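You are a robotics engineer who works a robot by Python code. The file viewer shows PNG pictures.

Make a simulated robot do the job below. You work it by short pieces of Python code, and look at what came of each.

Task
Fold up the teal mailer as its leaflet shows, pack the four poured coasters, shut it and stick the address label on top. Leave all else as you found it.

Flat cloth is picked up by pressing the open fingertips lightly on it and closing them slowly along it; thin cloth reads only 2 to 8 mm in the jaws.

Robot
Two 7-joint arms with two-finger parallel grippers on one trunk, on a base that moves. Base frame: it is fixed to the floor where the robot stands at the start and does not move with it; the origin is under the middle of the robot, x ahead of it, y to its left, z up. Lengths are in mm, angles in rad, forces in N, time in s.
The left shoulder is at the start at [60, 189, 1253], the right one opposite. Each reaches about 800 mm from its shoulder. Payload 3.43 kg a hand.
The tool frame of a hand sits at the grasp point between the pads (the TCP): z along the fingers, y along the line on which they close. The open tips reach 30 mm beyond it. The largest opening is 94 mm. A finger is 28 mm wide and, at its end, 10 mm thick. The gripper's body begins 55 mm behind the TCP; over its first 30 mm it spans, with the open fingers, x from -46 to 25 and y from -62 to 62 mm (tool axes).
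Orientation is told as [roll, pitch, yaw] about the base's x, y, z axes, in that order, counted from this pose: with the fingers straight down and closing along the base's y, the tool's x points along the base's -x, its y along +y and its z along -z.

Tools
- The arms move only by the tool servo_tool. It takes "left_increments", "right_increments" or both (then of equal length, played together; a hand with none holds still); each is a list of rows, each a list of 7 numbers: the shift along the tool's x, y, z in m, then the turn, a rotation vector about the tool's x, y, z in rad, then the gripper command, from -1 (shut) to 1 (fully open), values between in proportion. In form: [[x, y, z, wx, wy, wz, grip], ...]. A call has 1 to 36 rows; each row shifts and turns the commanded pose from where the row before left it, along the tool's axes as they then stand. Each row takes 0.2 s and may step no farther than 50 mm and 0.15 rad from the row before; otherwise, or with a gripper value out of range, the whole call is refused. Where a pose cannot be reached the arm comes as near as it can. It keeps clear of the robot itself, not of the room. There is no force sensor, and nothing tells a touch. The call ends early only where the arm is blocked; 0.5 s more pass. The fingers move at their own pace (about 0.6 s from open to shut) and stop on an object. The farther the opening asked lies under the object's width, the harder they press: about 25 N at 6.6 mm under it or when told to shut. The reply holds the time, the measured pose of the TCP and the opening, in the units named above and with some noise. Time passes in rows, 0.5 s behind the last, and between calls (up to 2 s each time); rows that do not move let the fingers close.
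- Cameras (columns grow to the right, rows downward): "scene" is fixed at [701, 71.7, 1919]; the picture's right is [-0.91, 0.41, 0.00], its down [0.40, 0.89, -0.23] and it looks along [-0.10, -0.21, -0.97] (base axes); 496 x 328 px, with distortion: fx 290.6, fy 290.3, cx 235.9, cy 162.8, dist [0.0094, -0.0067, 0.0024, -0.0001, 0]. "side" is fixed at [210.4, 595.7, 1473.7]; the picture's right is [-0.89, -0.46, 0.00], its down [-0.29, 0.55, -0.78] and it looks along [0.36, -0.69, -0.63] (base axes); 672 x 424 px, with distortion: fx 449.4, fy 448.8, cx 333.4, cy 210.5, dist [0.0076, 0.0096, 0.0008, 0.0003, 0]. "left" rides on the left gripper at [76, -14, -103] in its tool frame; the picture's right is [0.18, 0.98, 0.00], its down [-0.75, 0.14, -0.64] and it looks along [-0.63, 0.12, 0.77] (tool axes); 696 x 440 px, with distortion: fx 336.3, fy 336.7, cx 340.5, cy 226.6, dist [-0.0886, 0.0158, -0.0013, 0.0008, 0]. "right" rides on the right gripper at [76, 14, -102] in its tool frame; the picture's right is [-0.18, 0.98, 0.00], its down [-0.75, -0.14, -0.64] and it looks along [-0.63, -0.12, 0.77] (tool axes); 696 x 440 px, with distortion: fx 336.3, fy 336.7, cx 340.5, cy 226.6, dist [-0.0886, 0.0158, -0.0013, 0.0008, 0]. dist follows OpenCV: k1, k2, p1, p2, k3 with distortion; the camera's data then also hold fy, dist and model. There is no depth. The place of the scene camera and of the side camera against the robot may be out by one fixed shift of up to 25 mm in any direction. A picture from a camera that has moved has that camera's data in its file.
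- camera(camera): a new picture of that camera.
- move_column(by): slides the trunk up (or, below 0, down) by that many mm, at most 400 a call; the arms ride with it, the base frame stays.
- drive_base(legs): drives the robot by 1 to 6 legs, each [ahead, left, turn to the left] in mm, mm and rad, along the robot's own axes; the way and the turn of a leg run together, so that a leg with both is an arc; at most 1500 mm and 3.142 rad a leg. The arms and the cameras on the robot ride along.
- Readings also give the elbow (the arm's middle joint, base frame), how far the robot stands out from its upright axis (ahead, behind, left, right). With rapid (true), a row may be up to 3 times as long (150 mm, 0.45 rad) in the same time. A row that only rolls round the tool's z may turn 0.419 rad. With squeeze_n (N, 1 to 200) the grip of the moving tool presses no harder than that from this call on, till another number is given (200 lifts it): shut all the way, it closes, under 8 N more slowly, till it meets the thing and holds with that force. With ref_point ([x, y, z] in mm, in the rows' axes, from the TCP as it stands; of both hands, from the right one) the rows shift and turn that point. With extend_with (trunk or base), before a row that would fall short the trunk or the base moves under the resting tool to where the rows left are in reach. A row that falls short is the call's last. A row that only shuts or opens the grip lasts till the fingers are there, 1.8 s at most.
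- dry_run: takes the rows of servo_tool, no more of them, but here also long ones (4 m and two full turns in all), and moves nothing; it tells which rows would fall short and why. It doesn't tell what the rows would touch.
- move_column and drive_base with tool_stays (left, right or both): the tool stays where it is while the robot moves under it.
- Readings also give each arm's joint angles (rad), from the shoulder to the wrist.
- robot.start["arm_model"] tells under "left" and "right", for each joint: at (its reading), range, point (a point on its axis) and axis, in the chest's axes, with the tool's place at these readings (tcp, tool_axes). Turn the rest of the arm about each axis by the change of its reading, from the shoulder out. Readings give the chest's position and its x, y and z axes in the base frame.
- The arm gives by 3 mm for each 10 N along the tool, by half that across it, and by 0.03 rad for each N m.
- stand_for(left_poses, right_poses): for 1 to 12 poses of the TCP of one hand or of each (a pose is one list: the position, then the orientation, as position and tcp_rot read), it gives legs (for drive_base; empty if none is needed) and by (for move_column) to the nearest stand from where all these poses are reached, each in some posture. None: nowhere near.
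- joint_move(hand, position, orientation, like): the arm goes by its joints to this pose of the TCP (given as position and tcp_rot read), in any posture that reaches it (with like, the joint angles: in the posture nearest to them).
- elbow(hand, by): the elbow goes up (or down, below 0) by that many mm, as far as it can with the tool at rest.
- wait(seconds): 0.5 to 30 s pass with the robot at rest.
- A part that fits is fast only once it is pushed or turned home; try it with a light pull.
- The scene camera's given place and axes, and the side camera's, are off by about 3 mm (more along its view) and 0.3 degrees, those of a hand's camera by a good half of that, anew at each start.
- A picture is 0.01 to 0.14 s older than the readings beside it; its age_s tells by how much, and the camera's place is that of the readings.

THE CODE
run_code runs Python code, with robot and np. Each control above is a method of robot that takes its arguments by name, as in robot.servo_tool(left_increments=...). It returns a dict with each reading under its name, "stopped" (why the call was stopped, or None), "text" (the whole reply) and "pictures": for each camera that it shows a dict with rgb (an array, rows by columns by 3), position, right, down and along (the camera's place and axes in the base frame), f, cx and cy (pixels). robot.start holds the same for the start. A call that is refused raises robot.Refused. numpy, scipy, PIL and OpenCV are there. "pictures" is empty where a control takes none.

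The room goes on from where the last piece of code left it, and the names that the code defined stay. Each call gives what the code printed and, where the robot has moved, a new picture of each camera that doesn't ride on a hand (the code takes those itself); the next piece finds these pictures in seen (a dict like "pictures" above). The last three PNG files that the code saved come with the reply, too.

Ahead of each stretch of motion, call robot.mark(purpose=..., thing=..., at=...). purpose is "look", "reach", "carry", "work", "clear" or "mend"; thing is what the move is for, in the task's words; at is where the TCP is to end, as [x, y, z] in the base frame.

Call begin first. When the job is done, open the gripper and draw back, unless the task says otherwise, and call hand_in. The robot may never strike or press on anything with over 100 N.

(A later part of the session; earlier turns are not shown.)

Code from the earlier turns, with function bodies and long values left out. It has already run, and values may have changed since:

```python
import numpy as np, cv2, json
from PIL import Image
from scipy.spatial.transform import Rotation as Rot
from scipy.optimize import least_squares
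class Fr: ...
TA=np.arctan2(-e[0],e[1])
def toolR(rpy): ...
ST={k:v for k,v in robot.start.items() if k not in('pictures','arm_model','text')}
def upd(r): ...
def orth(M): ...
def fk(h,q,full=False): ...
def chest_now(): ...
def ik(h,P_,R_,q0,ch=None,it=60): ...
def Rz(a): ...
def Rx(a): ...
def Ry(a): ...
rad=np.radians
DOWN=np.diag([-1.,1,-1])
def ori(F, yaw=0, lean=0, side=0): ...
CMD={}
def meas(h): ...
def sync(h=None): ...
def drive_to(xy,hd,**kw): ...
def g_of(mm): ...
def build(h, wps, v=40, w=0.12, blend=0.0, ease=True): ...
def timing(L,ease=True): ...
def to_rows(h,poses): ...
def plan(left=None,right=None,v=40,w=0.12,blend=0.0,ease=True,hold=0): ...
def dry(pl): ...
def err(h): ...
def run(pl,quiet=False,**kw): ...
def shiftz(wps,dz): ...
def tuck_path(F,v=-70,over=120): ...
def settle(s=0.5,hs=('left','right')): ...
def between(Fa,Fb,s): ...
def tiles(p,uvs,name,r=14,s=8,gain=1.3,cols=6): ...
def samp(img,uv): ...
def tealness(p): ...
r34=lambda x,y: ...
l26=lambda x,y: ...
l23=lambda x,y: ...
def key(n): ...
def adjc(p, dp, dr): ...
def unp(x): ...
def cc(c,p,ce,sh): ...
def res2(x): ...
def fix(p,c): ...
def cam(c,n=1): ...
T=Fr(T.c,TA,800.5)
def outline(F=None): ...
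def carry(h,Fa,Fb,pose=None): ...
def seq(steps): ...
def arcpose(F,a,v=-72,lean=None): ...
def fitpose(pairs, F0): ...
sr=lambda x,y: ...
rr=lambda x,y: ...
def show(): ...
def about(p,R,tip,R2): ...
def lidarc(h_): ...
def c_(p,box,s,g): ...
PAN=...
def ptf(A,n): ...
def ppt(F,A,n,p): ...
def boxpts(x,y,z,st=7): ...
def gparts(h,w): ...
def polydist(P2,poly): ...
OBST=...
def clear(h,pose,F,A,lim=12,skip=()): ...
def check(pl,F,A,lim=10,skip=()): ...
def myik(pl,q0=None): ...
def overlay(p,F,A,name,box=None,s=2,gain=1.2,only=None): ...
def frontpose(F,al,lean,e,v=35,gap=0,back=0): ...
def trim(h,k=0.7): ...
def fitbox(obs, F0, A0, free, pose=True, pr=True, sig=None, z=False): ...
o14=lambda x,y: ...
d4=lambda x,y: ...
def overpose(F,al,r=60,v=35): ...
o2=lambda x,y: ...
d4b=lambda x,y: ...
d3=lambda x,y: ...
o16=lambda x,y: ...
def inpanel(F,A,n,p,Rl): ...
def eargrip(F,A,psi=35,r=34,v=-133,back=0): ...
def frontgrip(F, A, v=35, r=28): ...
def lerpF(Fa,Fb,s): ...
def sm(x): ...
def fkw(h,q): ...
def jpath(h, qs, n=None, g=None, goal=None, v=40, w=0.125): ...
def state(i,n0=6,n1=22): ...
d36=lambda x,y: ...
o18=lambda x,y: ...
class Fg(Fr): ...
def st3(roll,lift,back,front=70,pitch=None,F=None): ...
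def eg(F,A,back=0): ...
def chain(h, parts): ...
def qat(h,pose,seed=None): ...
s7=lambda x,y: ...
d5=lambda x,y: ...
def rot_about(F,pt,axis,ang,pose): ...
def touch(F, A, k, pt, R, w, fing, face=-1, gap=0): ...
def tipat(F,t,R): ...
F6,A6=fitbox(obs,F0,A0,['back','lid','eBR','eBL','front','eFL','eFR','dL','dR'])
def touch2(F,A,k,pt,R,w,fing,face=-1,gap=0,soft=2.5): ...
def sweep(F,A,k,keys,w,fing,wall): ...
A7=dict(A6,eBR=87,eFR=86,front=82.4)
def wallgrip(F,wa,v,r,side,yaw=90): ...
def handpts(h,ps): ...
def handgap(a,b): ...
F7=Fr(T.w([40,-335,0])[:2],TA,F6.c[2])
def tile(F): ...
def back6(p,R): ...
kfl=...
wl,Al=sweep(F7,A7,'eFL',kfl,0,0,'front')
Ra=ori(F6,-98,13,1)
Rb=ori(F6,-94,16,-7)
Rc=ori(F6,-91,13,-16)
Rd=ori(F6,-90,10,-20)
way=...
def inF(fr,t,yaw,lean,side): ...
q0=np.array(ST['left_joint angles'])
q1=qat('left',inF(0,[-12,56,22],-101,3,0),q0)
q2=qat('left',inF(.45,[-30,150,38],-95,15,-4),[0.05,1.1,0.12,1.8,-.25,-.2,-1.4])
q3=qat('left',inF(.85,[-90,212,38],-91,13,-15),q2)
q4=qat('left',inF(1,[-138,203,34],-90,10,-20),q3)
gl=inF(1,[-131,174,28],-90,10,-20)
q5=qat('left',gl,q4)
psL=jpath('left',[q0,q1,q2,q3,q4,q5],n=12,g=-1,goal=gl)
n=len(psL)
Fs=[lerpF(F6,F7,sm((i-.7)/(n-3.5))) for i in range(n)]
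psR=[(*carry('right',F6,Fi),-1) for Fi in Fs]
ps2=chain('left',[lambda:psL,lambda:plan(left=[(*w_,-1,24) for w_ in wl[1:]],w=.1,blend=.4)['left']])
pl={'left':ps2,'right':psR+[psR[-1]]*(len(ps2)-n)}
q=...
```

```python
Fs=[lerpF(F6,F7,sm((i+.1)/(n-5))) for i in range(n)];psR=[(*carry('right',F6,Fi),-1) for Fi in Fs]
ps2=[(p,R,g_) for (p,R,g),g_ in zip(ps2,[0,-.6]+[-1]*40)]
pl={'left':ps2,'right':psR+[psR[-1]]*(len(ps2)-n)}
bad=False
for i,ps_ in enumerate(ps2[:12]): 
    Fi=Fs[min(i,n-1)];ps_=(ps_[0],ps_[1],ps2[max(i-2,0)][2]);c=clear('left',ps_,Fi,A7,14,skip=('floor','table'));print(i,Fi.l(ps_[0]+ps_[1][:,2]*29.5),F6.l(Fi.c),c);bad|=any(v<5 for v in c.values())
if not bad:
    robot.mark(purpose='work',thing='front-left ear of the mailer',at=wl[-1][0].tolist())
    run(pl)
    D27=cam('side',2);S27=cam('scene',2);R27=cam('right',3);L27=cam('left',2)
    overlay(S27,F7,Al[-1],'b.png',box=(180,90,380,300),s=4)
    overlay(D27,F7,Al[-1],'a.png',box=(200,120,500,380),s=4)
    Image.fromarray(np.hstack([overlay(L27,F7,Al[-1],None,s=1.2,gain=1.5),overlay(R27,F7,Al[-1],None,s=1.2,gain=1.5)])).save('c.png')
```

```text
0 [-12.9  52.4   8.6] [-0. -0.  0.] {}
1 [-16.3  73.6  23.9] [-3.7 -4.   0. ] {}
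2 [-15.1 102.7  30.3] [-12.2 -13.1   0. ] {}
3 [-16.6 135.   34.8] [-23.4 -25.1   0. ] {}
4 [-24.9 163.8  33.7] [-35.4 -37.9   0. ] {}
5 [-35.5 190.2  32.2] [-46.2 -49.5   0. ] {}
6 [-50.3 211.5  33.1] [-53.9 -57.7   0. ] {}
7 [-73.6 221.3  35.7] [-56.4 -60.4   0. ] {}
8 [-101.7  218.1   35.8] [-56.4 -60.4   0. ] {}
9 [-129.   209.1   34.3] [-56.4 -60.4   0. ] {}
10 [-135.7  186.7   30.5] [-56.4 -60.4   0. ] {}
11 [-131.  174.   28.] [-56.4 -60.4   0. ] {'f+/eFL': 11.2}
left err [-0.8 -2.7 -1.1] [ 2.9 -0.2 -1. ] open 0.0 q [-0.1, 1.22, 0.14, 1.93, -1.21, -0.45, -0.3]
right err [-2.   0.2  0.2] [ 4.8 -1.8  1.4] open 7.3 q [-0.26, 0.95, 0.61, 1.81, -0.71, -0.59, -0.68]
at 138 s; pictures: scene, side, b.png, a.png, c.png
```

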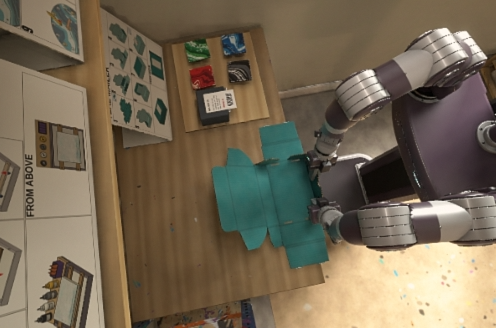

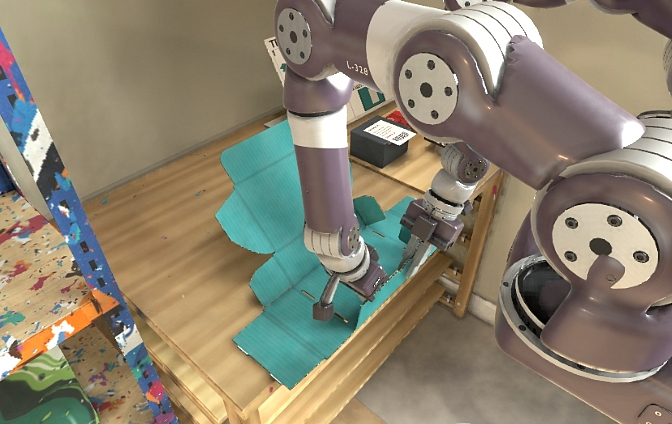

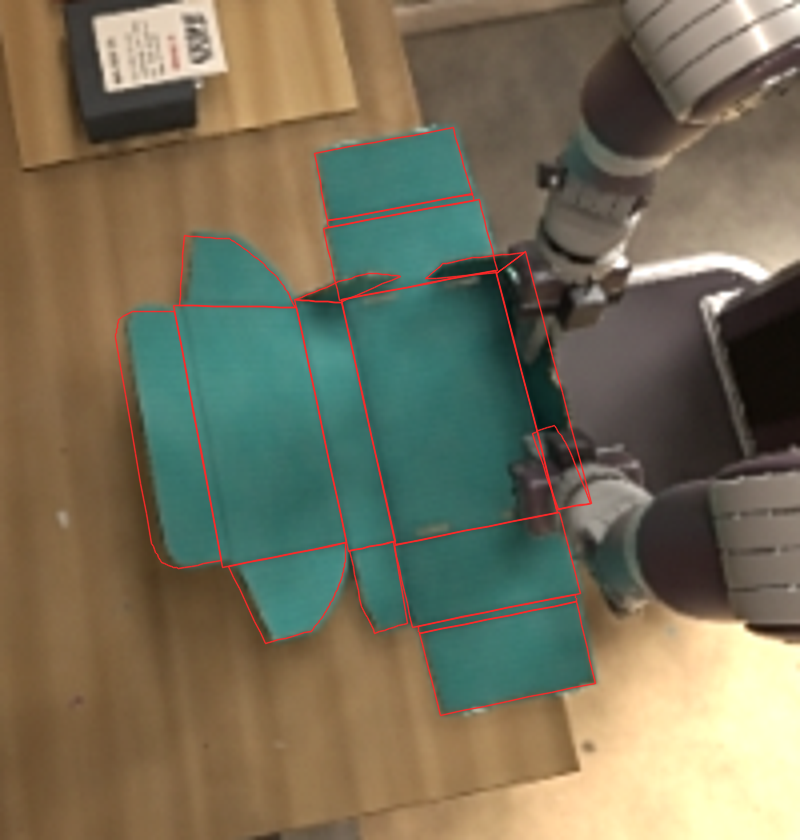

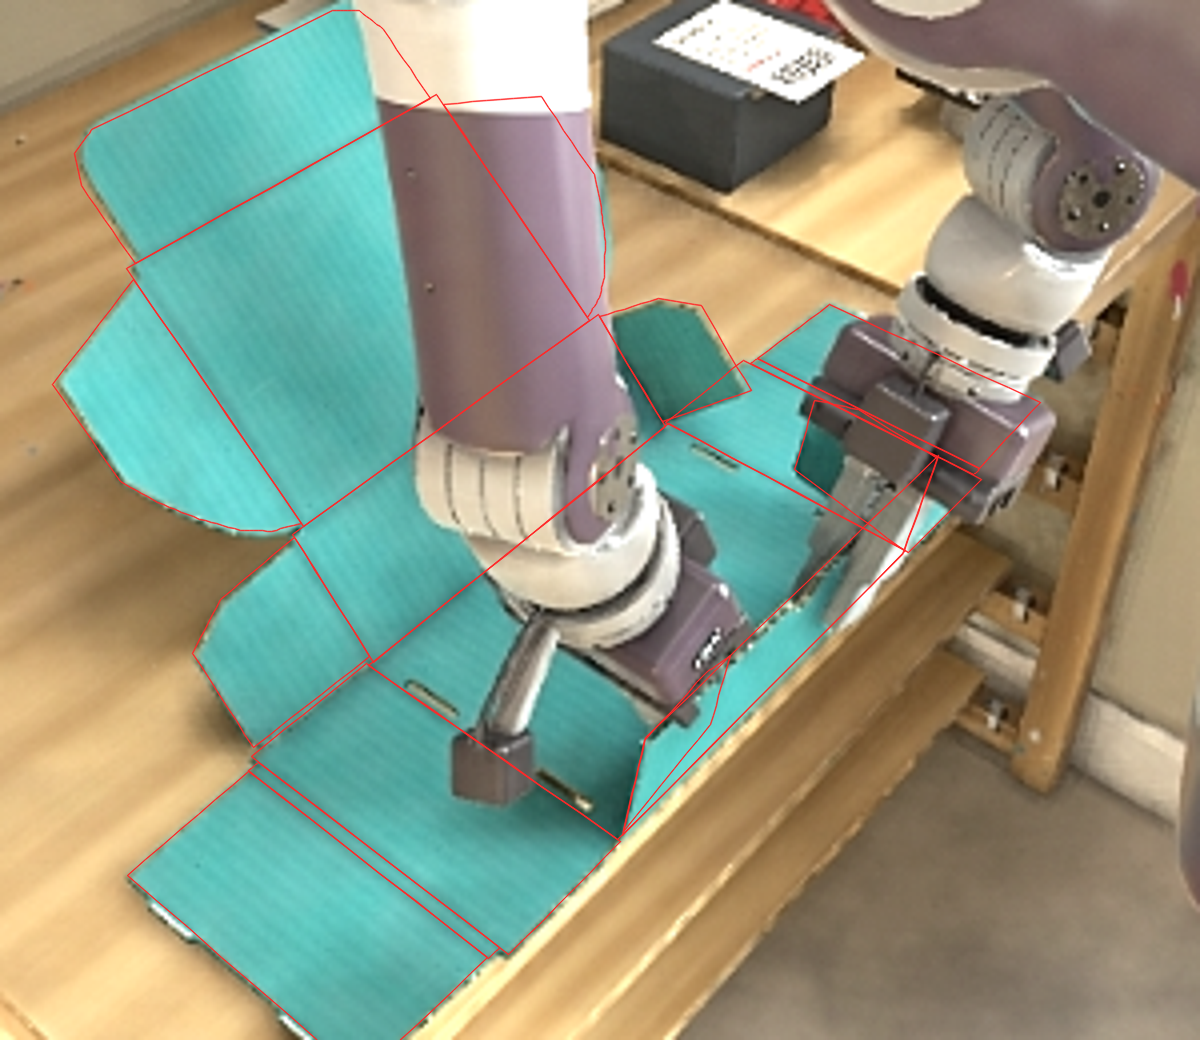

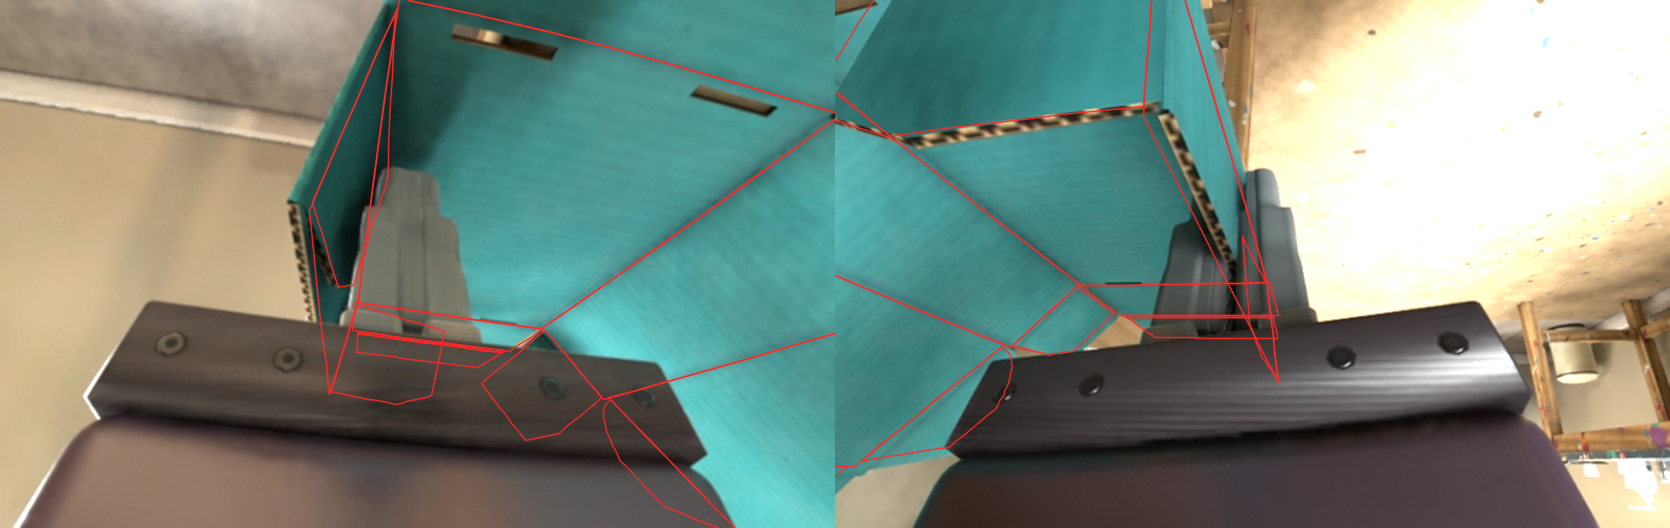

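```python
A8=dict(A7,eFL=86,back=49,lid=-4,eBL=-3,front=82)
def slide_to(h,F,B,k,t,R,d,g=-1,gap=0):
    # move the tip from t along d until the hand is `gap` from panel k
    t=np.array(t,float);d=np.array(d,float);sk=[x for x in list(PAN)+list(OBST) if x!=k]
    for i in range(200):
        c=clear(h,(tipat(F,t,R),R,g),F,B,30,sk);m=min(c.values()) if c else 30
        if m<=gap+.3: return t
        t=t+d*max(.3,(m-gap)*.8)
    return None
Rs=[ori(F7,-90,-4,-46),ori(F7,-90,-2,-44),ori(F7,-90,0,-42)]
t0=slide_to('left',F7,A8,'eBL',[170,170,19],Rs[0],[-1,0,0],gap=10)
t1=slide_to('left',F7,dict(A8,eBL=22,back=53),'eBL',[140,170,27],Rs[1],[-1,0,0])
t2=slide_to('left',F7,dict(A8,eBL=45,back=53),'eBL',[120,165,40],Rs[2],[-1,0,0]);print(t0,t1,t2)
kbl=[(70,51,25,52,ori(F7,-90,2,-38),0),(95,49,24,52,ori(F7,-90,3,-34),0),(122,46,22,52,ori(F7,-90,4,-30),0),(150,43,18,52,ori(F7,-90,5,-27),0),(174,42,16,52,ori(F7,-90,5,-25),0)]
wbl,Abl=sweep(F7,A8,'eBL',kbl,0,0,'back')
for (p,R),B in zip(wbl,Abl): print(B['eBL'],F7.l(p+R[:,2]*29.5),clear('left',(p,R,-1),F7,B,12))
kel=[(140,82,27,57,ori(F7,-90,0,-26),0),(103,82,28,58,ori(F7,-90,0,-30),0)]
wel,_=sweep(F7,A8,'eFL',kel,0,0,'front')
R1=ori(F7,-90,0,-36);R2=ori(F7,-90,-2,-43)
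way=[(*wel[0],-1,30),(*wel[1],-1,30),(tipat(F7,[10,165,30],R1),R1),(tipat(F7,[70,208,27],R2),R2),(tipat(F7,[128,203,22],Rs[0]),Rs[0]),(tipat(F7,t0,Rs[0]),Rs[0],-1,28),(tipat(F7,t1,Rs[1]),Rs[1],-1,26),(tipat(F7,t2,Rs[2]),Rs[2],-1,26)]+[(*w_,-1,26) for w_ in wbl]
pl=plan(left=way,v=40,w=.1,blend=.4);myik(pl);q=ST['left_joint angles']
for i,ps_ in enumerate(pl['left']): q=qat('left',ps_,q);print(i,F7.l(ps_[0]+ps_[1][:,2]*29.5),clear('left',ps_,F7,A8,14),handgap(ps_,(*CMD['right'],-1)),q.round(2).tolist())
dry(pl)
```

```text
[139.3 170.   19. ] [102.6 170.   27. ] [ 76.2 165.   40. ]
70 [ 62.8 144.9  41.6] {'f+/eBL': 2.5, 'f-/eBL': -0.3}
95 [ 51.5 122.8  44.6] {'f+/eBL': -0.3, 'f-/eBL': 0.0}
122 [50.3 99.8 40.1] {'f+/eBL': -0.2, 'f-/eBL': 3.1}
150 [60.5 78.3 28. ] {'f+/eBL': 0.0, 'f-/eBL': 5.2}
174 [73.1 52.1 20.5] {'f+/back': 6.9, 'f+/eBL': -0.0, 'f-/eBL': 6.0}
left min [-0.07, 1.16, -0.27, 0.43, -2.42, -1.39, -0.25] max [0.39, 1.97, 0.34, 1.92, -1.3, -0.45, 0.91] end [-0.07, 1.23, 0.28, 1.35, -1.87, -0.45, 0.45] maxstep 0.6 bad [(7, 5, 0.01), (8, 16, 0.01)]
0 [-51.5  68.9  27.2] {'f+/eFL': 10.2, 'f-/eFL': 9.5} 74.5 [-0.05, 1.23, 0.11, 1.92, -1.3, -0.46, -0.25]
1 [-30.7  88.2  26.7] {'f+/eFL': -0.9, 'f-/eFL': -0.9} 98.3 [0.03, 1.27, 0.05, 1.88, -1.48, -0.47, -0.13]
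2 [-17.3 113.4  28.6] {'f+/eFL': -0.8, 'f-/eFL': -0.7} 126.8 [0.14, 1.32, -0.0, 1.83, -1.69, -0.52, -0.02]
3 [ -0.6 145.1  29.5] {'f-/eFL': 12.7} 162.9 [0.25, 1.38, -0.06, 1.74, -1.92, -0.62, 0.13]
4 [ 22.3 173.7  29.4] {} 198.8 [0.33, 1.48, -0.13, 1.59, -2.13, -0.75, 0.29]
5 [ 52.9 195.7  27.8] {} 232.9 [0.38, 1.61, -0.2, 1.36, -2.28, -0.93, 0.46]
6 [ 86.7 206.5  25.5] {} 260.8 [0.39, 1.78, -0.27, 1.03, -2.37, -1.13, 0.64]
IK short left 5.4 0.005
7 [122.5 201.6  22.3] {'f+/eBL': 9.8, 'f+/table': 13.8, 'f-/eBL': 5.4} 274.1 [0.36, 1.97, -0.17, 0.43, -2.42, -1.39, 0.88]
IK short left 16.2 0.014
8 [135.9 179.6  19.9] {'f+/table': 11.2, 'f-/eBL': 8.3, 'f-/table': 11.7} 260.2 [0.31, 1.97, -0.18, 0.43, -2.4, -1.37, 0.91]
9 [124.1 170.   22.3] {'f+/eBL': 4.1, 'f+/table': 13.9, 'f-/eBL': -0.2} 244.1 [0.3, 1.87, -0.12, 0.56, -2.37, -1.28, 0.85]
10 [100.5 169.3  28.5] {'f+/eBL': -0.7, 'f-/eBL': -0.6} 230.7 [0.31, 1.61, 0.04, 0.9, -2.31, -1.09, 0.66]
11 [ 79.4 164.6  38.1] {'f+/eBL': 12.1} 215.5 [0.31, 1.44, 0.14, 1.11, -2.23, -0.96, 0.53]
12 [ 65.  147.9  41.4] {} 188.9 [0.26, 1.31, 0.23, 1.27, -2.13, -0.81, 0.43]
13 [ 54.1 127.3  43.7] {} 159.8 [0.19, 1.21, 0.29, 1.38, -2.01, -0.69, 0.35]
14 [ 50.9 104.8  40.8] {} 129.9 [0.11, 1.16, 0.33, 1.42, -1.9, -0.58, 0.31]
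15 [57.8 84.  31.3] {} 105.6 [0.03, 1.17, 0.34, 1.4, -1.84, -0.51, 0.32]
16 [67.9 62.9 23.6] {'f+/back': 10.8} 86.6 [-0.04, 1.21, 0.31, 1.37, -1.84, -0.47, 0.4]
17 [73.1 52.1 20.5] {'f+/back': 5.0, 'f-/floor': 13.8, 'f-/back': 12.0} 79.1 [-0.07, 1.23, 0.28, 1.35, -1.87, -0.45, 0.45]
18 rows; dry: left hand would fall short: row 8, 9 (row 8: the arm is stretched; short by 6.0 mm and 0.0 rad; another posture of the arm reaches the last pose; with extend_with the robot looks for a place from which the rows are in reach)
at 138 s; pictures: scene, side
```

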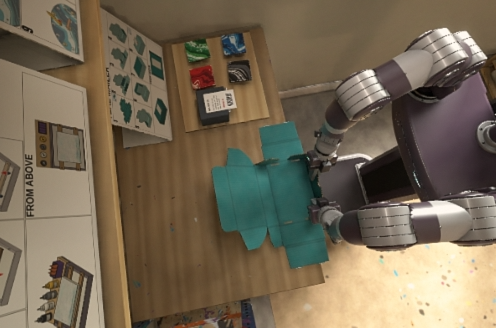

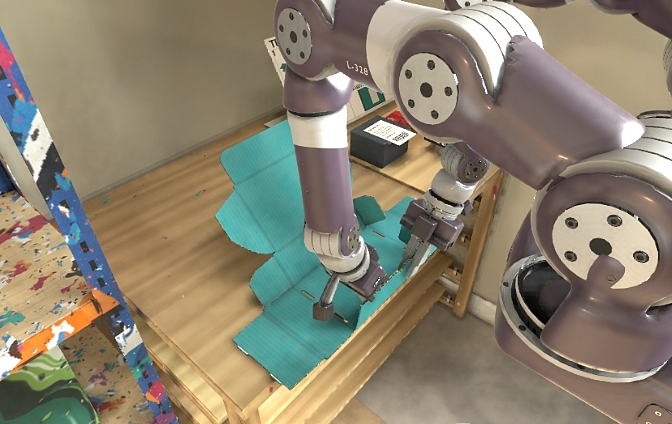

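```python
Rs=[ori(F7,-90,11,-45),ori(F7,-90,9,-43),ori(F7,-90,7,-41)]
t0=slide_to('left',F7,A8,'eBL',[170,168,19],Rs[0],[-1,0,0],gap=9)
t1=slide_to('left',F7,dict(A8,eBL=22,back=53),'eBL',[140,169,27],Rs[1],[-1,0,0])
t2=slide_to('left',F7,dict(A8,eBL=45,back=53),'eBL',[120,164,40],Rs[2],[-1,0,0]);print(t0,t1,t2)
kbl=[(70,51,25,50,ori(F7,-90,6,-38),0),(95,49,24,52,ori(F7,-90,5,-34),0),(122,46,22,52,ori(F7,-90,5,-30),0),(150,43,18,52,ori(F7,-90,6,-27),0),(175,42,16,52,ori(F7,-90,7,-25),0)]
wbl,Abl=sweep(F7,A8,'eBL',kbl,0,0,'back')
R1=ori(F7,-90,4,-34);R2=ori(F7,-90,9,-40);R3=ori(F7,-90,12,-43)
way=[(*wel[0],-1,30),(*wel[1],-1,30),(tipat(F7,[10,165,30],R1),R1),(tipat(F7,[75,209,28],R2),R2),(tipat(F7,[140,204,23],R3),R3),(tipat(F7,t0+[2,0,0],Rs[0]),Rs[0],-1,28),(tipat(F7,t1,Rs[1]),Rs[1],-1,26),(tipat(F7,t2,Rs[2]),Rs[2],-1,26)]+[(*w_,-1,26) for w_ in wbl]
pl=plan(left=way,v=40,w=.1,blend=.4);myik(pl);q=ST['left_joint angles']
for i,ps_ in enumerate(pl['left']): q=qat('left',ps_,q);print(i,F7.l(ps_[0]+ps_[1][:,2]*29.5),clear('left',ps_,F7,A8,14),q.round(2).tolist())
dry(pl)
```

```text
[148.2 168.   19. ] [110.1 169.   27. ] [ 77.8 164.   40. ]
left min [-0.08, 1.23, -0.24, 1.03, -2.1, -0.97, -0.25] max [0.4, 1.78, 0.11, 1.92, -1.3, -0.43, 0.52] end [-0.08, 1.42, -0.12, 1.63, -1.65, -0.43, 0.24] maxstep 0.21 bad []
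0 [-51.3  69.1  27.1] {'f+/eFL': 10.1, 'f-/eFL': 9.4} [-0.05, 1.23, 0.11, 1.92, -1.3, -0.46, -0.25]
1 [-30.2  88.8  26.7] {'f+/eFL': -0.8, 'f-/eFL': -0.5} [0.04, 1.27, 0.05, 1.88, -1.49, -0.47, -0.13]
2 [-16.6 114.8  28.7] {'f+/eFL': -0.7, 'f-/eFL': -0.8} [0.14, 1.32, -0.0, 1.83, -1.69, -0.53, -0.02]
3 [  1.1 148.3  29.6] {} [0.26, 1.36, -0.03, 1.77, -1.81, -0.59, 0.01]
4 [ 27.2 176.6  29.4] {} [0.34, 1.42, -0.08, 1.66, -1.92, -0.67, 0.09]
5 [ 60.4 199.1  28.4] {} [0.39, 1.51, -0.13, 1.51, -2.02, -0.77, 0.2]
6 [ 97.6 207.2  26.3] {'f+/eBL': 12.0} [0.4, 1.61, -0.18, 1.32, -2.07, -0.86, 0.32]
7 [135.1 202.   23.2] {'f-/eBL': 11.0} [0.37, 1.73, -0.23, 1.11, -2.1, -0.94, 0.46]
8 [147.2 178.4  20.2] {'f+/table': 12.3, 'f-/eBL': 12.9, 'f-/table': 10.9} [0.33, 1.78, -0.24, 1.03, -2.08, -0.97, 0.52]
9 [134.3 168.4  22.2] {'f+/eBL': 9.4, 'f-/eBL': -0.2, 'f-/table': 13.0} [0.31, 1.73, -0.23, 1.13, -2.06, -0.93, 0.46]
10 [108.7 168.4  28. ] {'f+/eBL': -0.9, 'f-/eBL': -0.9} [0.32, 1.63, -0.19, 1.3, -2.03, -0.88, 0.37]
11 [ 84.7 164.8  37.1] {'f+/eBL': 8.4} [0.32, 1.54, -0.17, 1.44, -2.0, -0.83, 0.29]
12 [ 67.7 149.1  40.7] {} [0.27, 1.47, -0.14, 1.56, -1.94, -0.75, 0.23]
13 [ 55.6 128.   43.5] {} [0.2, 1.41, -0.12, 1.66, -1.87, -0.65, 0.19]
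14 [ 51.2 105.1  40.9] {} [0.11, 1.37, -0.1, 1.71, -1.77, -0.56, 0.17]
15 [57.9 83.9 31.2] {} [0.03, 1.38, -0.1, 1.69, -1.7, -0.5, 0.17]
16 [68.3 62.5 23. ] {'f+/back': 10.3} [-0.04, 1.41, -0.11, 1.65, -1.66, -0.45, 0.21]
17 [73.8 51.5 19.7] {'f+/floor': 13.8, 'f+/back': 4.2, 'f-/floor': 12.7, 'f-/back': 10.9} [-0.08, 1.42, -0.12, 1.63, -1.65, -0.43, 0.24]
18 rows; dry: every row is in reach
at 138 s; pictures: scene, side
```

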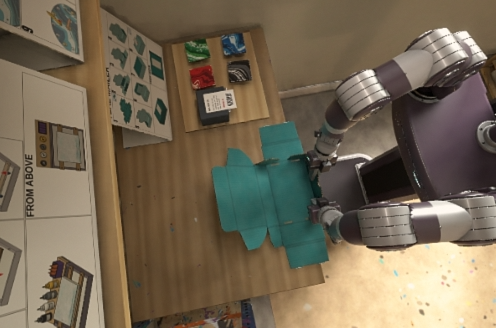

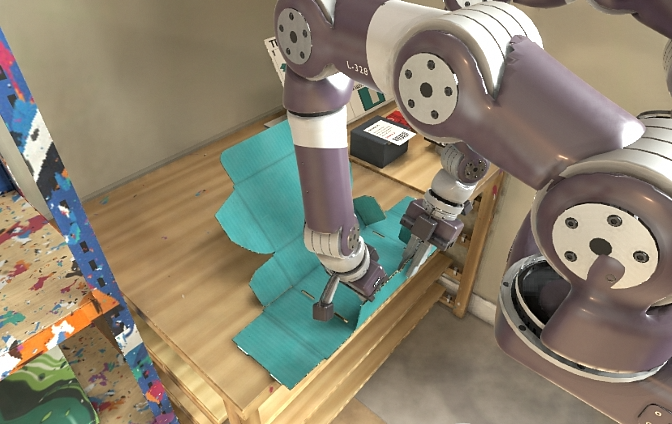

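```python
robot.mark(purpose='work',thing='back-left ear of the mailer',at=wbl[-1][0].tolist())
run(pl)
D28=cam('side',2);S28=cam('scene',2);R28=cam('right',3);L28=cam('left',3)
overlay(S28,F7,Abl[-1],'b.png',box=(180,90,380,300),s=4)
overlay(D28,F7,Abl[-1],'a.png',box=(180,120,480,400),s=3.6)
overlay(L28,F7,Abl[-1],'c.png',s=2,gain=1.4)
```

```text
left err [-0.1 -0.7 -2.2] [8.6 4.6 4.2] open 0.0 q [-0.09, 1.38, -0.02, 1.56, -1.67, -0.42, 0.27]
right err [-1.9 -0.7  0.3] [  5.3  -4.7 -15.8] open 7.3 q [-0.26, 0.95, 0.61, 1.81, -0.69, -0.6, -0.68]
at 142 s; pictures: scene, side, b.png, a.png, c.png
```

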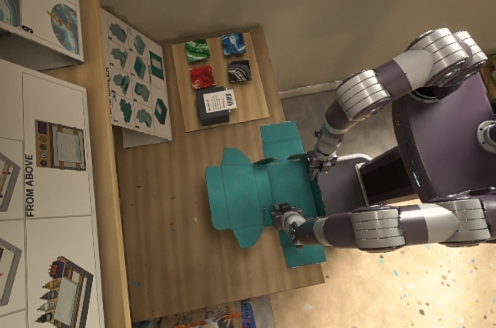

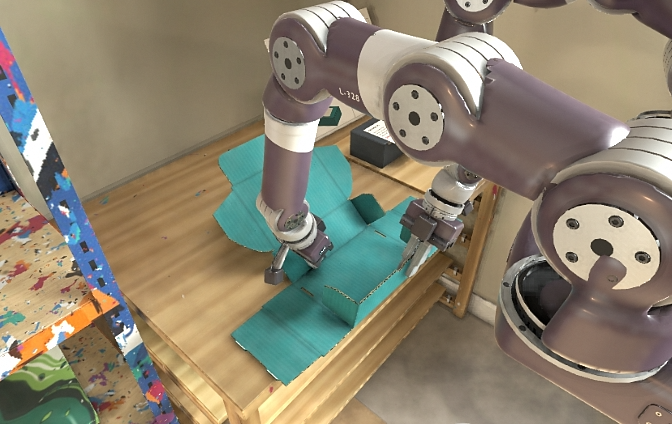

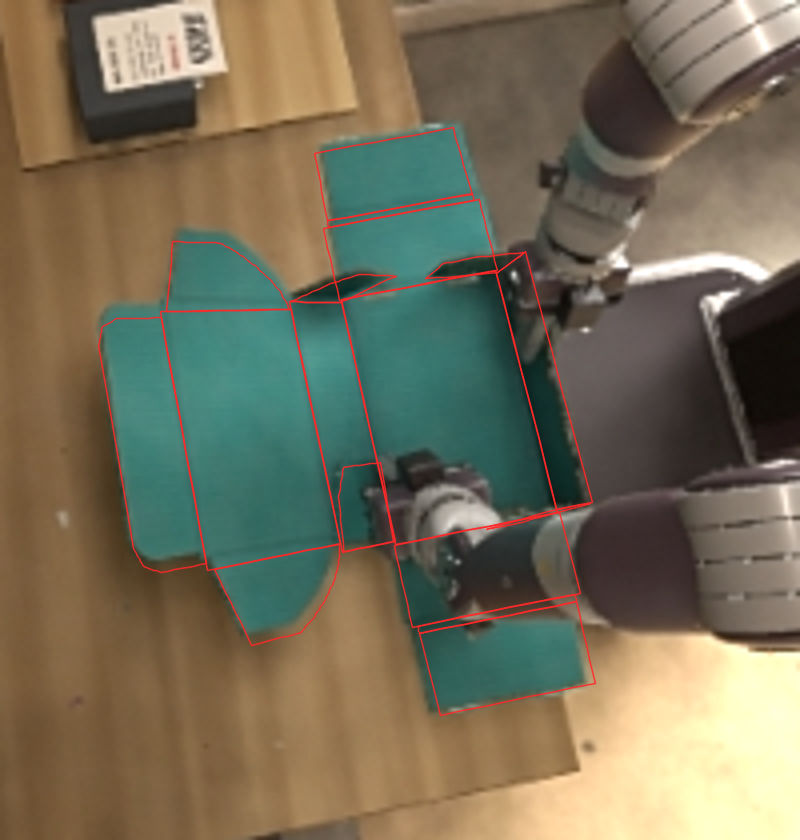

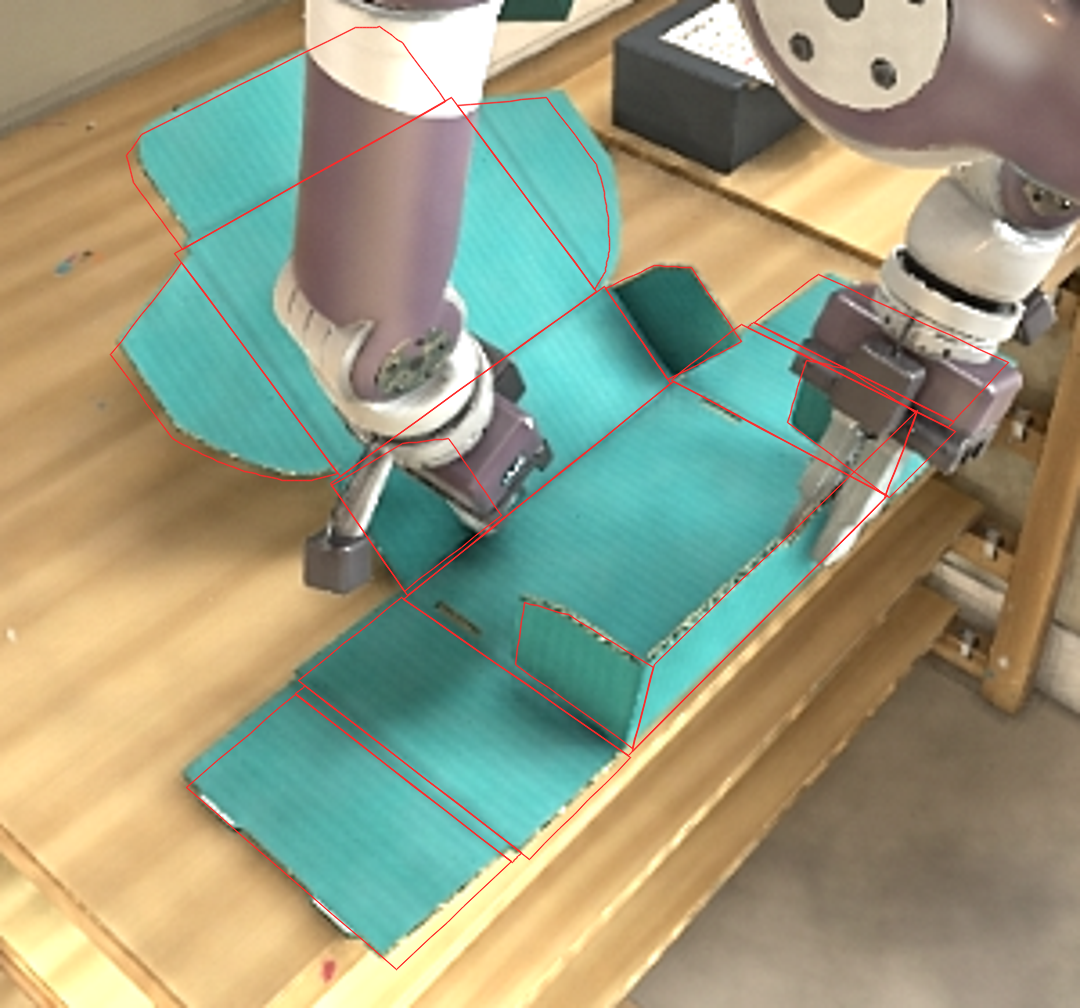

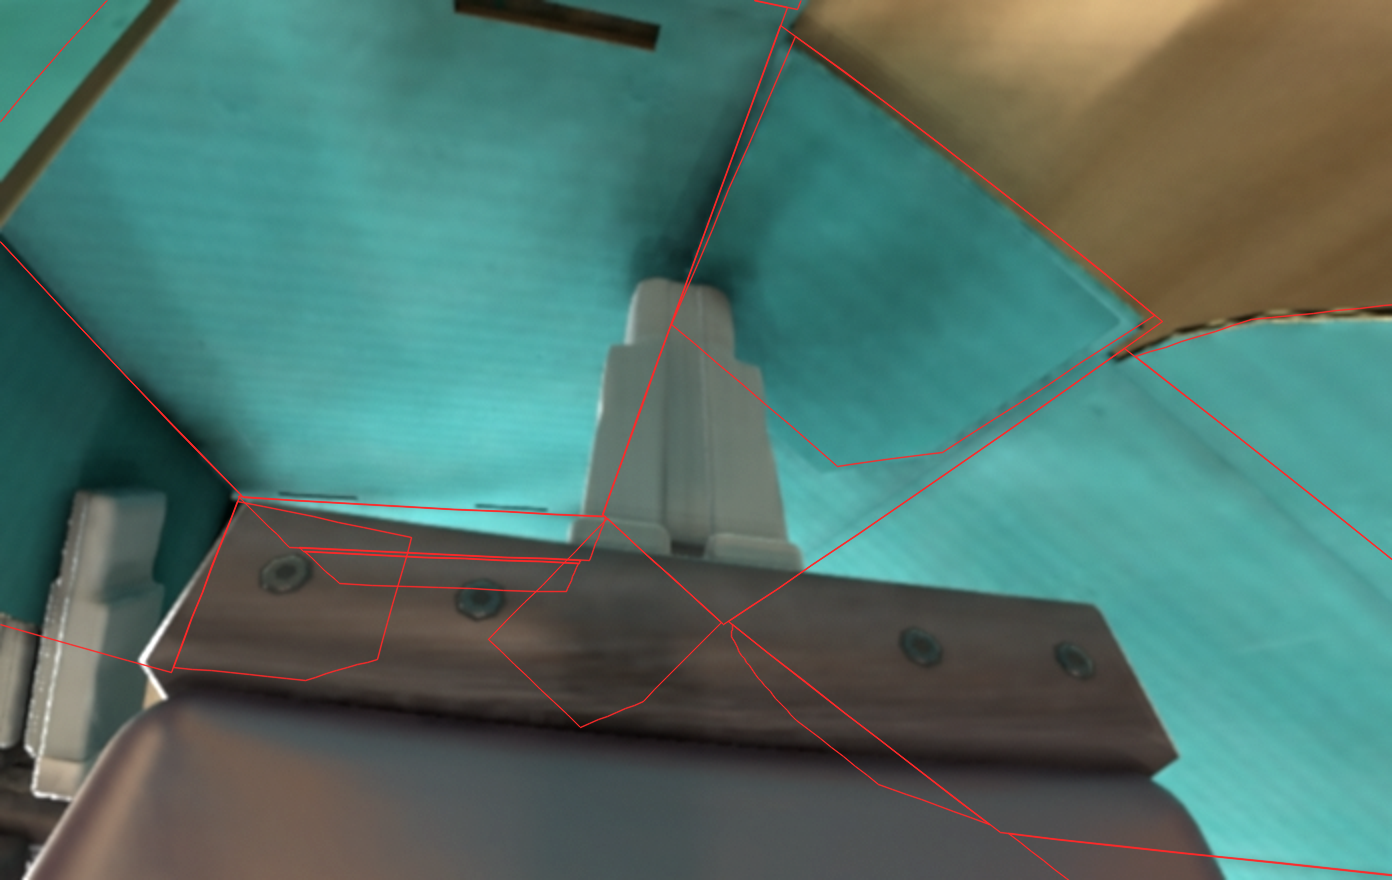

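```python
def earhold(F,wa,th=88,lean=17,d=54,wend=87):
    # pose that is rigid with the back-left ear; with the wall at wend its tip corner is on the floor
    B={'back':wend,'eBL':th};c=F.l(ppt(F,B,'eBL',[76.3+20,114+d,-.9]));R=ori(F,th-90,0,0);R=F.R@Ry(-rad(lean))@Rz(rad(th-90))@DOWN
    t=np.array([c[0]+2,c[1],14*np.sin(rad(lean))]);return rot_about(F,[76.3,0,0],[0,-1,0],wa-wend,(tipat(F,t,R),R))
for lean in(17,):
  for seed in([0.1,1.6,-.4,1.3,-2.4,-.9,2.0],[0.0,1.0,1.0,1.0,-1,.6,-1.],[0,1.4,0,1.3,0,.8,0]):
    q=np.array(seed);print('seed',seed)
    for wa in(45,55,65,75,87):
        ps_=earhold(F7,wa,lean=lean);q=qat('left',ps_,q);print(wa,F7.l(ps_[0]+ps_[1][:,2]*29.5),q.round(2).tolist(),clear('left',(*ps_,g_of(7)),F7,dict(A8,back=wa,eBL=88,lid=0),12,skip=('eBL',)),handgap((*ps_,-1),(*CMD['right'],-1)))
print(ST['left_joint angles'],ST['left_elbow'])
```

```text
seed [0.1, 1.6, -0.4, 1.3, -2.4, -0.9, 2.0]
IK short left 37.4 0.189
45 [ 41.3 116.8  37. ] [-0.09, 1.4, -0.05, 1.39, -2.83, -0.78, 2.97] {} 115.8
IK short left 26.6 0.13
55 [ 35.4 116.8  30.4] [-0.11, 1.34, -0.05, 1.56, -2.83, -0.51, 2.97] {} 102.0
IK short left 14.7 0.069
65 [ 30.7 116.8  22.8] [-0.14, 1.31, -0.05, 1.7, -2.83, -0.25, 2.97] {} 90.5
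75 [ 27.4 116.8  14.6] [-0.17, 1.39, -0.21, 1.87, -0.96, 0.01, 1.1] {} 81.8
IK short left 9.6 0.066
87 [ 25.5 116.8   4.1] [-0.2, 1.53, -0.42, 2.07, -2.83, 0.31, 2.97] {'f+/floor': 3.0, 'f+/eFL': 4.2, 'f+/oL': 0.0, 'f+/table': 1.9, 'f-/floor': -0.1, 'f-/eFL': 6.9, 'f-/oL': 2.4, 'f-/table': 1.8, 'body/eFL': 8.3} 81.7
seed [0.0, 1.0, 1.0, 1.0, -1, 0.6, -1.0]
IK short left 14.7 0.035
45 [ 41.3 116.8  37. ] [-0.13, 1.59, -0.32, 1.35, 0.07, 0.93, 0.04] {} 115.8
55 [ 35.4 116.8  30.4] [-0.14, 1.52, -0.3, 1.5, 0.07, 0.69, 0.05] {} 102.0
65 [ 30.7 116.8  22.8] [-0.16, 1.43, -0.26, 1.71, 0.06, 0.34, 0.07] {} 90.5
75 [ 27.4 116.8  14.6] [-0.17, 1.29, -0.02, 1.77, -0.62, 0.02, 0.76] {} 81.8
87 [ 25.5 116.8   4.1] [-0.2, 0.6, 1.55, 0.65, -0.83, 0.07, 0.99] {'f+/floor': 3.0, 'f+/eFL': 4.2, 'f+/oL': 0.0, 'f+/table': 1.9, 'f-/floor': -0.1, 'f-/eFL': 6.9, 'f-/oL': 2.4, 'f-/table': 1.8, 'body/eFL': 8.3} 81.7
seed [0, 1.4, 0, 1.3, 0, 0.8, 0]
IK short left 15.1 0.033
45 [ 41.3 116.8  37. ] [-0.13, 1.62, -0.38, 1.37, 0.07, 0.93, 0.04] {} 115.8
55 [ 35.4 116.8  30.4] [-0.14, 1.55, -0.36, 1.52, 0.07, 0.69, 0.05] {} 102.0
65 [ 30.7 116.8  22.8] [-0.16, 1.46, -0.33, 1.75, 0.06, 0.35, 0.07] {} 90.5
75 [ 27.4 116.8  14.6] [-0.17, 1.49, -0.42, 1.97, -0.59, 0.02, 0.74] {} 81.8
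87 [ 25.5 116.8   4.1] [-0.2, 1.52, -0.4, 2.11, 0.15, -0.39, 0.03] {'f+/floor': 3.0, 'f+/eFL': 4.2, 'f+/oL': 0.0, 'f+/table': 1.9, 'f-/floor': -0.1, 'f-/eFL': 6.9, 'f-/oL': 2.4, 'f-/table': 1.8, 'body/eFL': 8.3} 81.7
[-0.087, 1.381, -0.017, 1.56, -1.672, -0.419, 0.272] [439.3, 190.4, 1282.6]
at 142 s; pictures: none, as the robot has not moved
```

```python
A9=dict(A8,eBL=87,back=46,lid=-4)
for lean,d in((22,44),(21,46),(20,48)):
    q=np.array([-0.13,1.4,0,1.3,0.07,.8,0]);print(lean,d)
    for wa in(46,66,86):
        ps_=earhold(F7,wa,lean=lean,d=d,wend=86);q=qat('left',ps_,q if wa<80 else [-.2,1.25,0,1.9,0.1,-.4,0]);print(wa,F7.l(ps_[0]+ps_[1][:,2]*29.5),q.round(2).tolist(),clear('left',(*ps_,g_of(7)),F7,dict(A9,back=wa,eBL=88,lid=0),12,skip=('eBL','table')))
```

```text
22 44
46 [ 48.7 116.4  30. ] [-0.13, 1.45, -0.04, 1.19, 0.06, 0.85, 0.05] {}
66 [ 40.1 116.4  18.8] [-0.16, 1.22, 0.13, 1.59, -0.0, 0.17, 0.13] {}
86 [ 35.9 116.4   5.2] [-0.21, 1.32, 0.04, 1.9, 0.15, -0.5, 0.03] {'f+/floor': 2.7, 'f+/eFL': 8.2, 'f+/oL': 0.0, 'f-/floor': -0.2, 'f-/eFL': 10.1, 'f-/oL': 2.8, 'body/eFL': 6.6, 'cam/front': 4.4, 'cam/eFL': 9.9}
21 46
46 [ 47.  116.5  31.1] [-0.13, 1.46, -0.05, 1.18, 0.06, 0.88, 0.05] {}
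66 [ 38.1 116.5  19.2] [-0.16, 1.22, 0.12, 1.58, 0.01, 0.19, 0.12] {}
86 [ 33.9 116.5   5. ] [-0.21, 1.31, 0.04, 1.9, 0.15, -0.48, 0.03] {'f+/floor': 2.7, 'f+/eFL': 7.8, 'f+/oL': 0.0, 'f-/floor': -0.2, 'f-/eFL': 9.7, 'f-/oL': 2.7, 'body/eFL': 7.0, 'cam/front': 6.1, 'cam/eFL': 11.7}
20 48
46 [ 45.3 116.6  32.2] [-0.13, 1.47, -0.05, 1.17, 0.07, 0.91, 0.05] {}
66 [ 36.2 116.6  19.7] [-0.16, 1.23, 0.12, 1.57, 0.03, 0.22, 0.11] {}
86 [ 31.9 116.6   4.8] [-0.21, 1.31, 0.03, 1.9, 0.15, -0.45, 0.03] {'f+/floor': 2.8, 'f+/eFL': 6.9, 'f+/oL': 0.0, 'f-/floor': -0.2, 'f-/eFL': 9.0, 'f-/oL': 2.6, 'body/eFL': 7.4, 'cam/front': 7.8}
at 142 s; pictures: none, as the robot has not moved
```

```python
pG=earhold(F7,46,lean=21,d=46,wend=86)
ke=[(145,44,20,53,ori(F7,-90,6,-26),0),(104,46,24,54,ori(F7,-86,7,-26),0)]
we,_=sweep(F7,A9,'eBL',ke,0,0,'back')
def tp(F,t,yaw,lean,side): R=ori(F,yaw,lean,side);return tipat(F,t,R),R
p1=plan(left=[(*we[0],-1,28),(*we[1],-1,28)],blend=.3)['left']
qa=qat('left',p1[-1],ST['left_joint angles'])
qb=qat('left',tp(F7,[36,146,62],-62,10,-14),qa)
qc=qat('left',tp(F7,[22,132,92],-25,6,-1),[-.08,1.2,0.05,1.75,-.4,-.1,0])
qd=qat('left',tp(F7,[26,117,84],-4,-8,0),[-.13,1.2,0.05,1.55,0.05,.4,0])
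qe=qat('left',pG,qd)
for q in(qa,qb,qc,qd,qe):print(q.round(2).tolist())
ps=chain('left',[lambda:p1,lambda:jpath('left',[qa,qb,qc,qd,qe],g=g_of(40),goal=pG,w=.17)])
pl={'left':ps};myik(pl);q=ST['left_joint angles']
for i,ps_ in enumerate(ps): q=qat('left',ps_,q);print(i,F7.l(ps_[0]+ps_[1][:,2]*29.5),round(ps_[2],2),clear('left',ps_,F7,A9,14),q.round(2).tolist(),round(Rot.from_matrix(ps_[1].T@ps[max(i-1,0)][1]).magnitude(),3))
```

```text
[0.09, 1.25, 0.02, 1.72, -1.69, -0.47, 0.16]
[0.06, 1.1, 0.1, 1.86, -1.25, -0.27, 0.15]
[-0.13, 1.15, -0.22, 2.08, 0.3, 0.03, -0.61]
[-0.15, 1.11, 0.05, 1.63, 0.06, 0.49, 0.03]
[-0.13, 1.46, -0.06, 1.19, 0.06, 0.88, 0.05]
rows needed 13.4
left min [-0.15, 0.78, -0.29, 1.31, -1.69, -0.47, -0.5] max [0.09, 1.58, 0.56, 2.01, 0.26, 0.88, 0.22] end [-0.13, 1.58, -0.29, 1.31, 0.06, 0.88, 0.05] maxstep 0.59 bad []
0 [68.6 61.9 23.5] -1.0 {'f+/back': 11.3, 'f+/eBL': 8.2, 'f-/eBL': 8.9, 'body/eBL': 1.4} [-0.05, 1.35, -0.0, 1.59, -1.67, -0.44, 0.22] 0.0
1 [59.  82.8 31.6] -1.0 {'f+/eBL': -0.8, 'f-/eBL': -0.7} [0.01, 1.31, 0.01, 1.64, -1.69, -0.46, 0.18] 0.015
2 [ 54.3 104.2  42.4] -1.0 {'f+/eBL': -0.9, 'f-/eBL': -0.8} [0.06, 1.27, 0.02, 1.69, -1.68, -0.47, 0.17] 0.043
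3 [ 52.1 115.   47.9] -1.0 {'f+/eBL': -0.6, 'f-/eBL': -0.7} [0.09, 1.25, 0.02, 1.71, -1.69, -0.47, 0.16] 0.024
4 [ 51.3 120.5  51.3] -1.0 {'f+/eBL': -0.8, 'f-/eBL': -0.8} [0.09, 1.22, 0.03, 1.75, -1.61, -0.43, 0.16] 0.081
5 [ 47.3 133.1  59.5] -1.0 {'f+/eBL': 1.6, 'f-/eBL': -0.2} [0.07, 1.16, 0.06, 1.81, -1.45, -0.35, 0.16] 0.163
6 [ 38.6 144.2  62.9] -1.0 {'f+/eBL': 12.9, 'f-/eBL': 8.8} [0.06, 1.1, 0.1, 1.85, -1.29, -0.28, 0.15] 0.163
7 [ 28.3 151.3  58.9] -1.0 {} [0.04, 1.08, 0.14, 1.86, -1.12, -0.23, 0.15] 0.163
8 [ 24.7 156.6  59.8] -1.0 {} [0.02, 1.03, 0.21, 1.84, -0.91, -0.18, 0.11] 0.158
9 [ 26.7 158.9  64.9] -0.92 {} [-0.01, 0.96, 0.3, 1.8, -0.71, -0.13, 0.06] 0.126
10 [ 31.2 158.3  72.4] -0.78 {} [-0.04, 0.88, 0.41, 1.73, -0.52, -0.08, -0.0] 0.101
11 [ 35.5 154.1  81.4] -0.61 {} [-0.07, 0.78, 0.56, 1.62, -0.39, -0.01, -0.03] 0.08
12 [ 34.4 142.4  90.7] -0.43 {} [-0.11, 0.81, 0.44, 1.7, -0.33, 0.03, 0.0] 0.062
13 [  9.4 125.5  86.8] -0.28 {} [-0.13, 1.13, -0.15, 2.01, 0.26, 0.11, -0.5] 0.143
14 [  1.3 120.8  78.8] -0.17 {} [-0.14, 1.18, -0.17, 1.96, 0.17, 0.23, -0.27] 0.162
15 [  8.8 119.5  76.9] -0.15 {} [-0.15, 1.23, -0.21, 1.86, 0.08, 0.39, -0.03] 0.163
16 [ 42.4 113.9  85.1] -0.15 {'f+/eBL': 13.5} [-0.15, 1.3, -0.26, 1.68, 0.06, 0.58, 0.04] 0.056
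17 [ 46.7 115.1  49.7] -0.15 {} [-0.14, 1.48, -0.28, 1.44, 0.06, 0.78, 0.05] 0.118
18 [ 47.  116.5  31.1] -0.15 {} [-0.13, 1.58, -0.29, 1.31, 0.06, 0.88, 0.05] 0.053
at 142 s; pictures: none, as the robot has not moved
```

```python
def qtip(h,F,t,q3,w,seed):
    def f(x):
        p,R=fkw(h,np.array([x[0],x[1],q3,x[2],*w]));return F.l(p+R[:,2]*29.5)-t
    x=least_squares(f,[seed[0],seed[1],seed[3]]).x;return np.array([x[0],x[1],q3,x[2],*w])
qs=[qa]
for t,q3,w in(((42,137,60),.02,(-1.15,-.32,.15)),((29,140,78),.01,(-.52,-.1,.12)),((25,125,87),0,(-.1,.2,.1)),((35,116.5,68),-.03,(.05,.55,.06))): qs.append(qtip('left',F7,np.array(t),q3,w,qs[-1]))
qs.append(qe)
ps=chain('left',[lambda:p1[:-1],lambda:jpath('left',[qat('left',p1[-2],qa)]+qs[1:],g=g_of(40),goal=pG,w=.145,v=30)])
pl={'left':ps};myik(pl);q=ST['left_joint angles']
for i,ps_ in enumerate(ps): q=qat('left',ps_,q);print(i,F7.l(ps_[0]+ps_[1][:,2]*29.5),round(ps_[2],2),clear('left',ps_,F7,A9,14),q.round(2).tolist(),round(Rot.from_matrix(ps_[1].T@ps[max(i-1,0)][1]).magnitude(),3),handgap(ps_,(*CMD['right'],-1)))
dry(pl)
```

```text
rows needed 12.7
left min [-0.16, 0.97, -0.33, 1.33, -1.69, -0.47, 0.05] max [0.06, 1.6, 0.21, 2.02, 0.06, 0.88, 0.35] end [-0.13, 1.6, -0.33, 1.33, 0.06, 0.88, 0.05] maxstep 0.4 bad []
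0 [68.6 61.9 23.5] -1.0 {'f+/back': 11.3, 'f+/eBL': 8.2, 'f-/eBL': 8.9, 'body/eBL': 1.4} [-0.05, 1.35, -0.0, 1.59, -1.67, -0.44, 0.22] 0.0 84.2
1 [59.  82.8 31.6] -1.0 {'f+/eBL': -0.8, 'f-/eBL': -0.7} [0.01, 1.31, 0.01, 1.64, -1.69, -0.46, 0.18] 0.015 100.6
2 [ 54.3 104.2  42.4] -1.0 {'f+/eBL': -0.9, 'f-/eBL': -0.8} [0.06, 1.27, 0.02, 1.69, -1.68, -0.47, 0.17] 0.043 117.8
3 [ 52.1 107.   45.1] -1.0 {'f+/eBL': -0.8, 'f-/eBL': -0.7} [0.06, 1.25, 0.03, 1.72, -1.62, -0.45, 0.17] 0.071 115.4
4 [ 47.4 114.   50.1] -1.0 {'f+/eBL': -0.7, 'f-/eBL': -0.6} [0.06, 1.21, 0.06, 1.77, -1.48, -0.41, 0.17] 0.142 112.6
5 [ 43.3 123.   54.5] -1.0 {'f+/eBL': -0.9, 'f-/eBL': -0.9} [0.06, 1.16, 0.08, 1.81, -1.35, -0.37, 0.17] 0.142 112.6
6 [ 41.7 133.5  58.7] -1.0 {'f+/eBL': 3.3, 'f-/eBL': 0.4} [0.05, 1.12, 0.11, 1.84, -1.21, -0.33, 0.17] 0.142 115.6
7 [ 42.9 143.   63.7] -0.98 {'f+/eBL': 13.9, 'f-/eBL': 6.5} [0.04, 1.08, 0.13, 1.85, -1.07, -0.28, 0.18] 0.142 120.0
8 [ 42.3 144.6  70.9] -0.87 {'f-/eBL': 7.0} [0.01, 1.04, 0.16, 1.86, -0.91, -0.23, 0.18] 0.142 119.4
9 [ 37.6 141.4  76.8] -0.7 {'f-/eBL': 8.5} [-0.04, 0.99, 0.19, 1.86, -0.75, -0.15, 0.2] 0.142 115.8
10 [ 27.9 140.   77.9] -0.51 {'f-/eBL': 13.2} [-0.08, 0.97, 0.21, 1.86, -0.63, -0.08, 0.24] 0.142 112.0
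11 [ 22.7 136.4  78.9] -0.32 {} [-0.12, 1.08, -0.0, 1.95, -0.57, 0.0, 0.35] 0.142 107.0
12 [ 23.2 128.   83.3] -0.19 {} [-0.15, 1.19, -0.24, 2.02, -0.18, 0.12, 0.12] 0.142 99.1
13 [ 27.9 122.9  86.2] -0.15 {} [-0.16, 1.23, -0.27, 1.92, -0.03, 0.3, 0.09] 0.141 97.0
14 [ 34.4 116.7  69. ] -0.15 {} [-0.15, 1.35, -0.3, 1.72, 0.05, 0.53, 0.06] 0.141 96.7
15 [ 44.4 115.5  44.8] -0.15 {} [-0.14, 1.52, -0.33, 1.45, 0.06, 0.78, 0.05] 0.125 107.1
16 [ 47.  116.5  31.1] -0.15 {} [-0.13, 1.6, -0.33, 1.33, 0.06, 0.88, 0.05] 0.046 113.7
17 rows; dry: every row is in reach
at 142 s; pictures: scene, side
```

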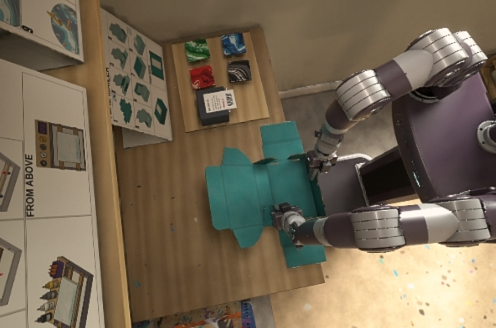

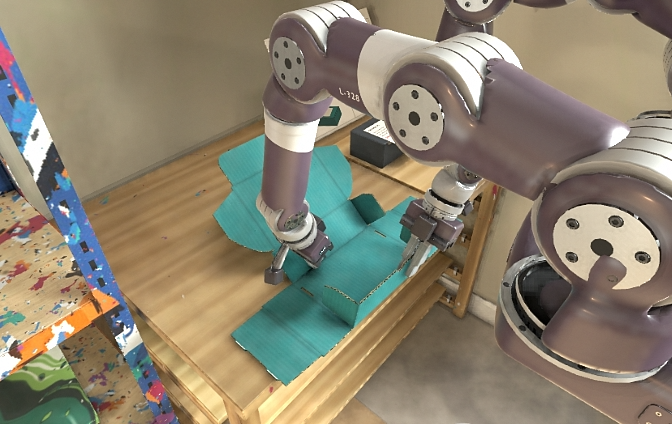

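```python
robot.mark(purpose='reach',thing='back-left ear of the mailer (to pull the back wall upright)',at=pG[0].tolist())
run(pl);settle()
D29=cam('side',3);S29=cam('scene',3);R29=cam('right',3);L29=cam('left',4)
overlay(S29,F7,A9,'b.png',box=(180,90,380,300),s=4)
overlay(D29,F7,A9,'a.png',box=(180,120,480,400),s=3.6)
overlay(L29,F7,A9,'c.png',s=2,gain=1.4)
```

```text
left err [-2.2 -2.   0.1] [ 0.9  6.6 -3.4] open 39.9 q [-0.14, 1.55, -0.22, 1.27, 0.07, 0.88, 0.05]
right err [-1.7 -0.3  0.1] [ 8.1 -6.1 -4.2] open 7.3 q [-0.26, 0.95, 0.61, 1.81, -0.71, -0.59, -0.68]
 settled left err [-2.3 -1.9  0.2] [ 2.5  2.  -0.3] open 39.9
 settled right err [-1.7 -0.2  0.2] [ 8.1 -6.1 -4.2] open 7.3
at 146 s; pictures: scene, side, b.png, a.png, c.png
```

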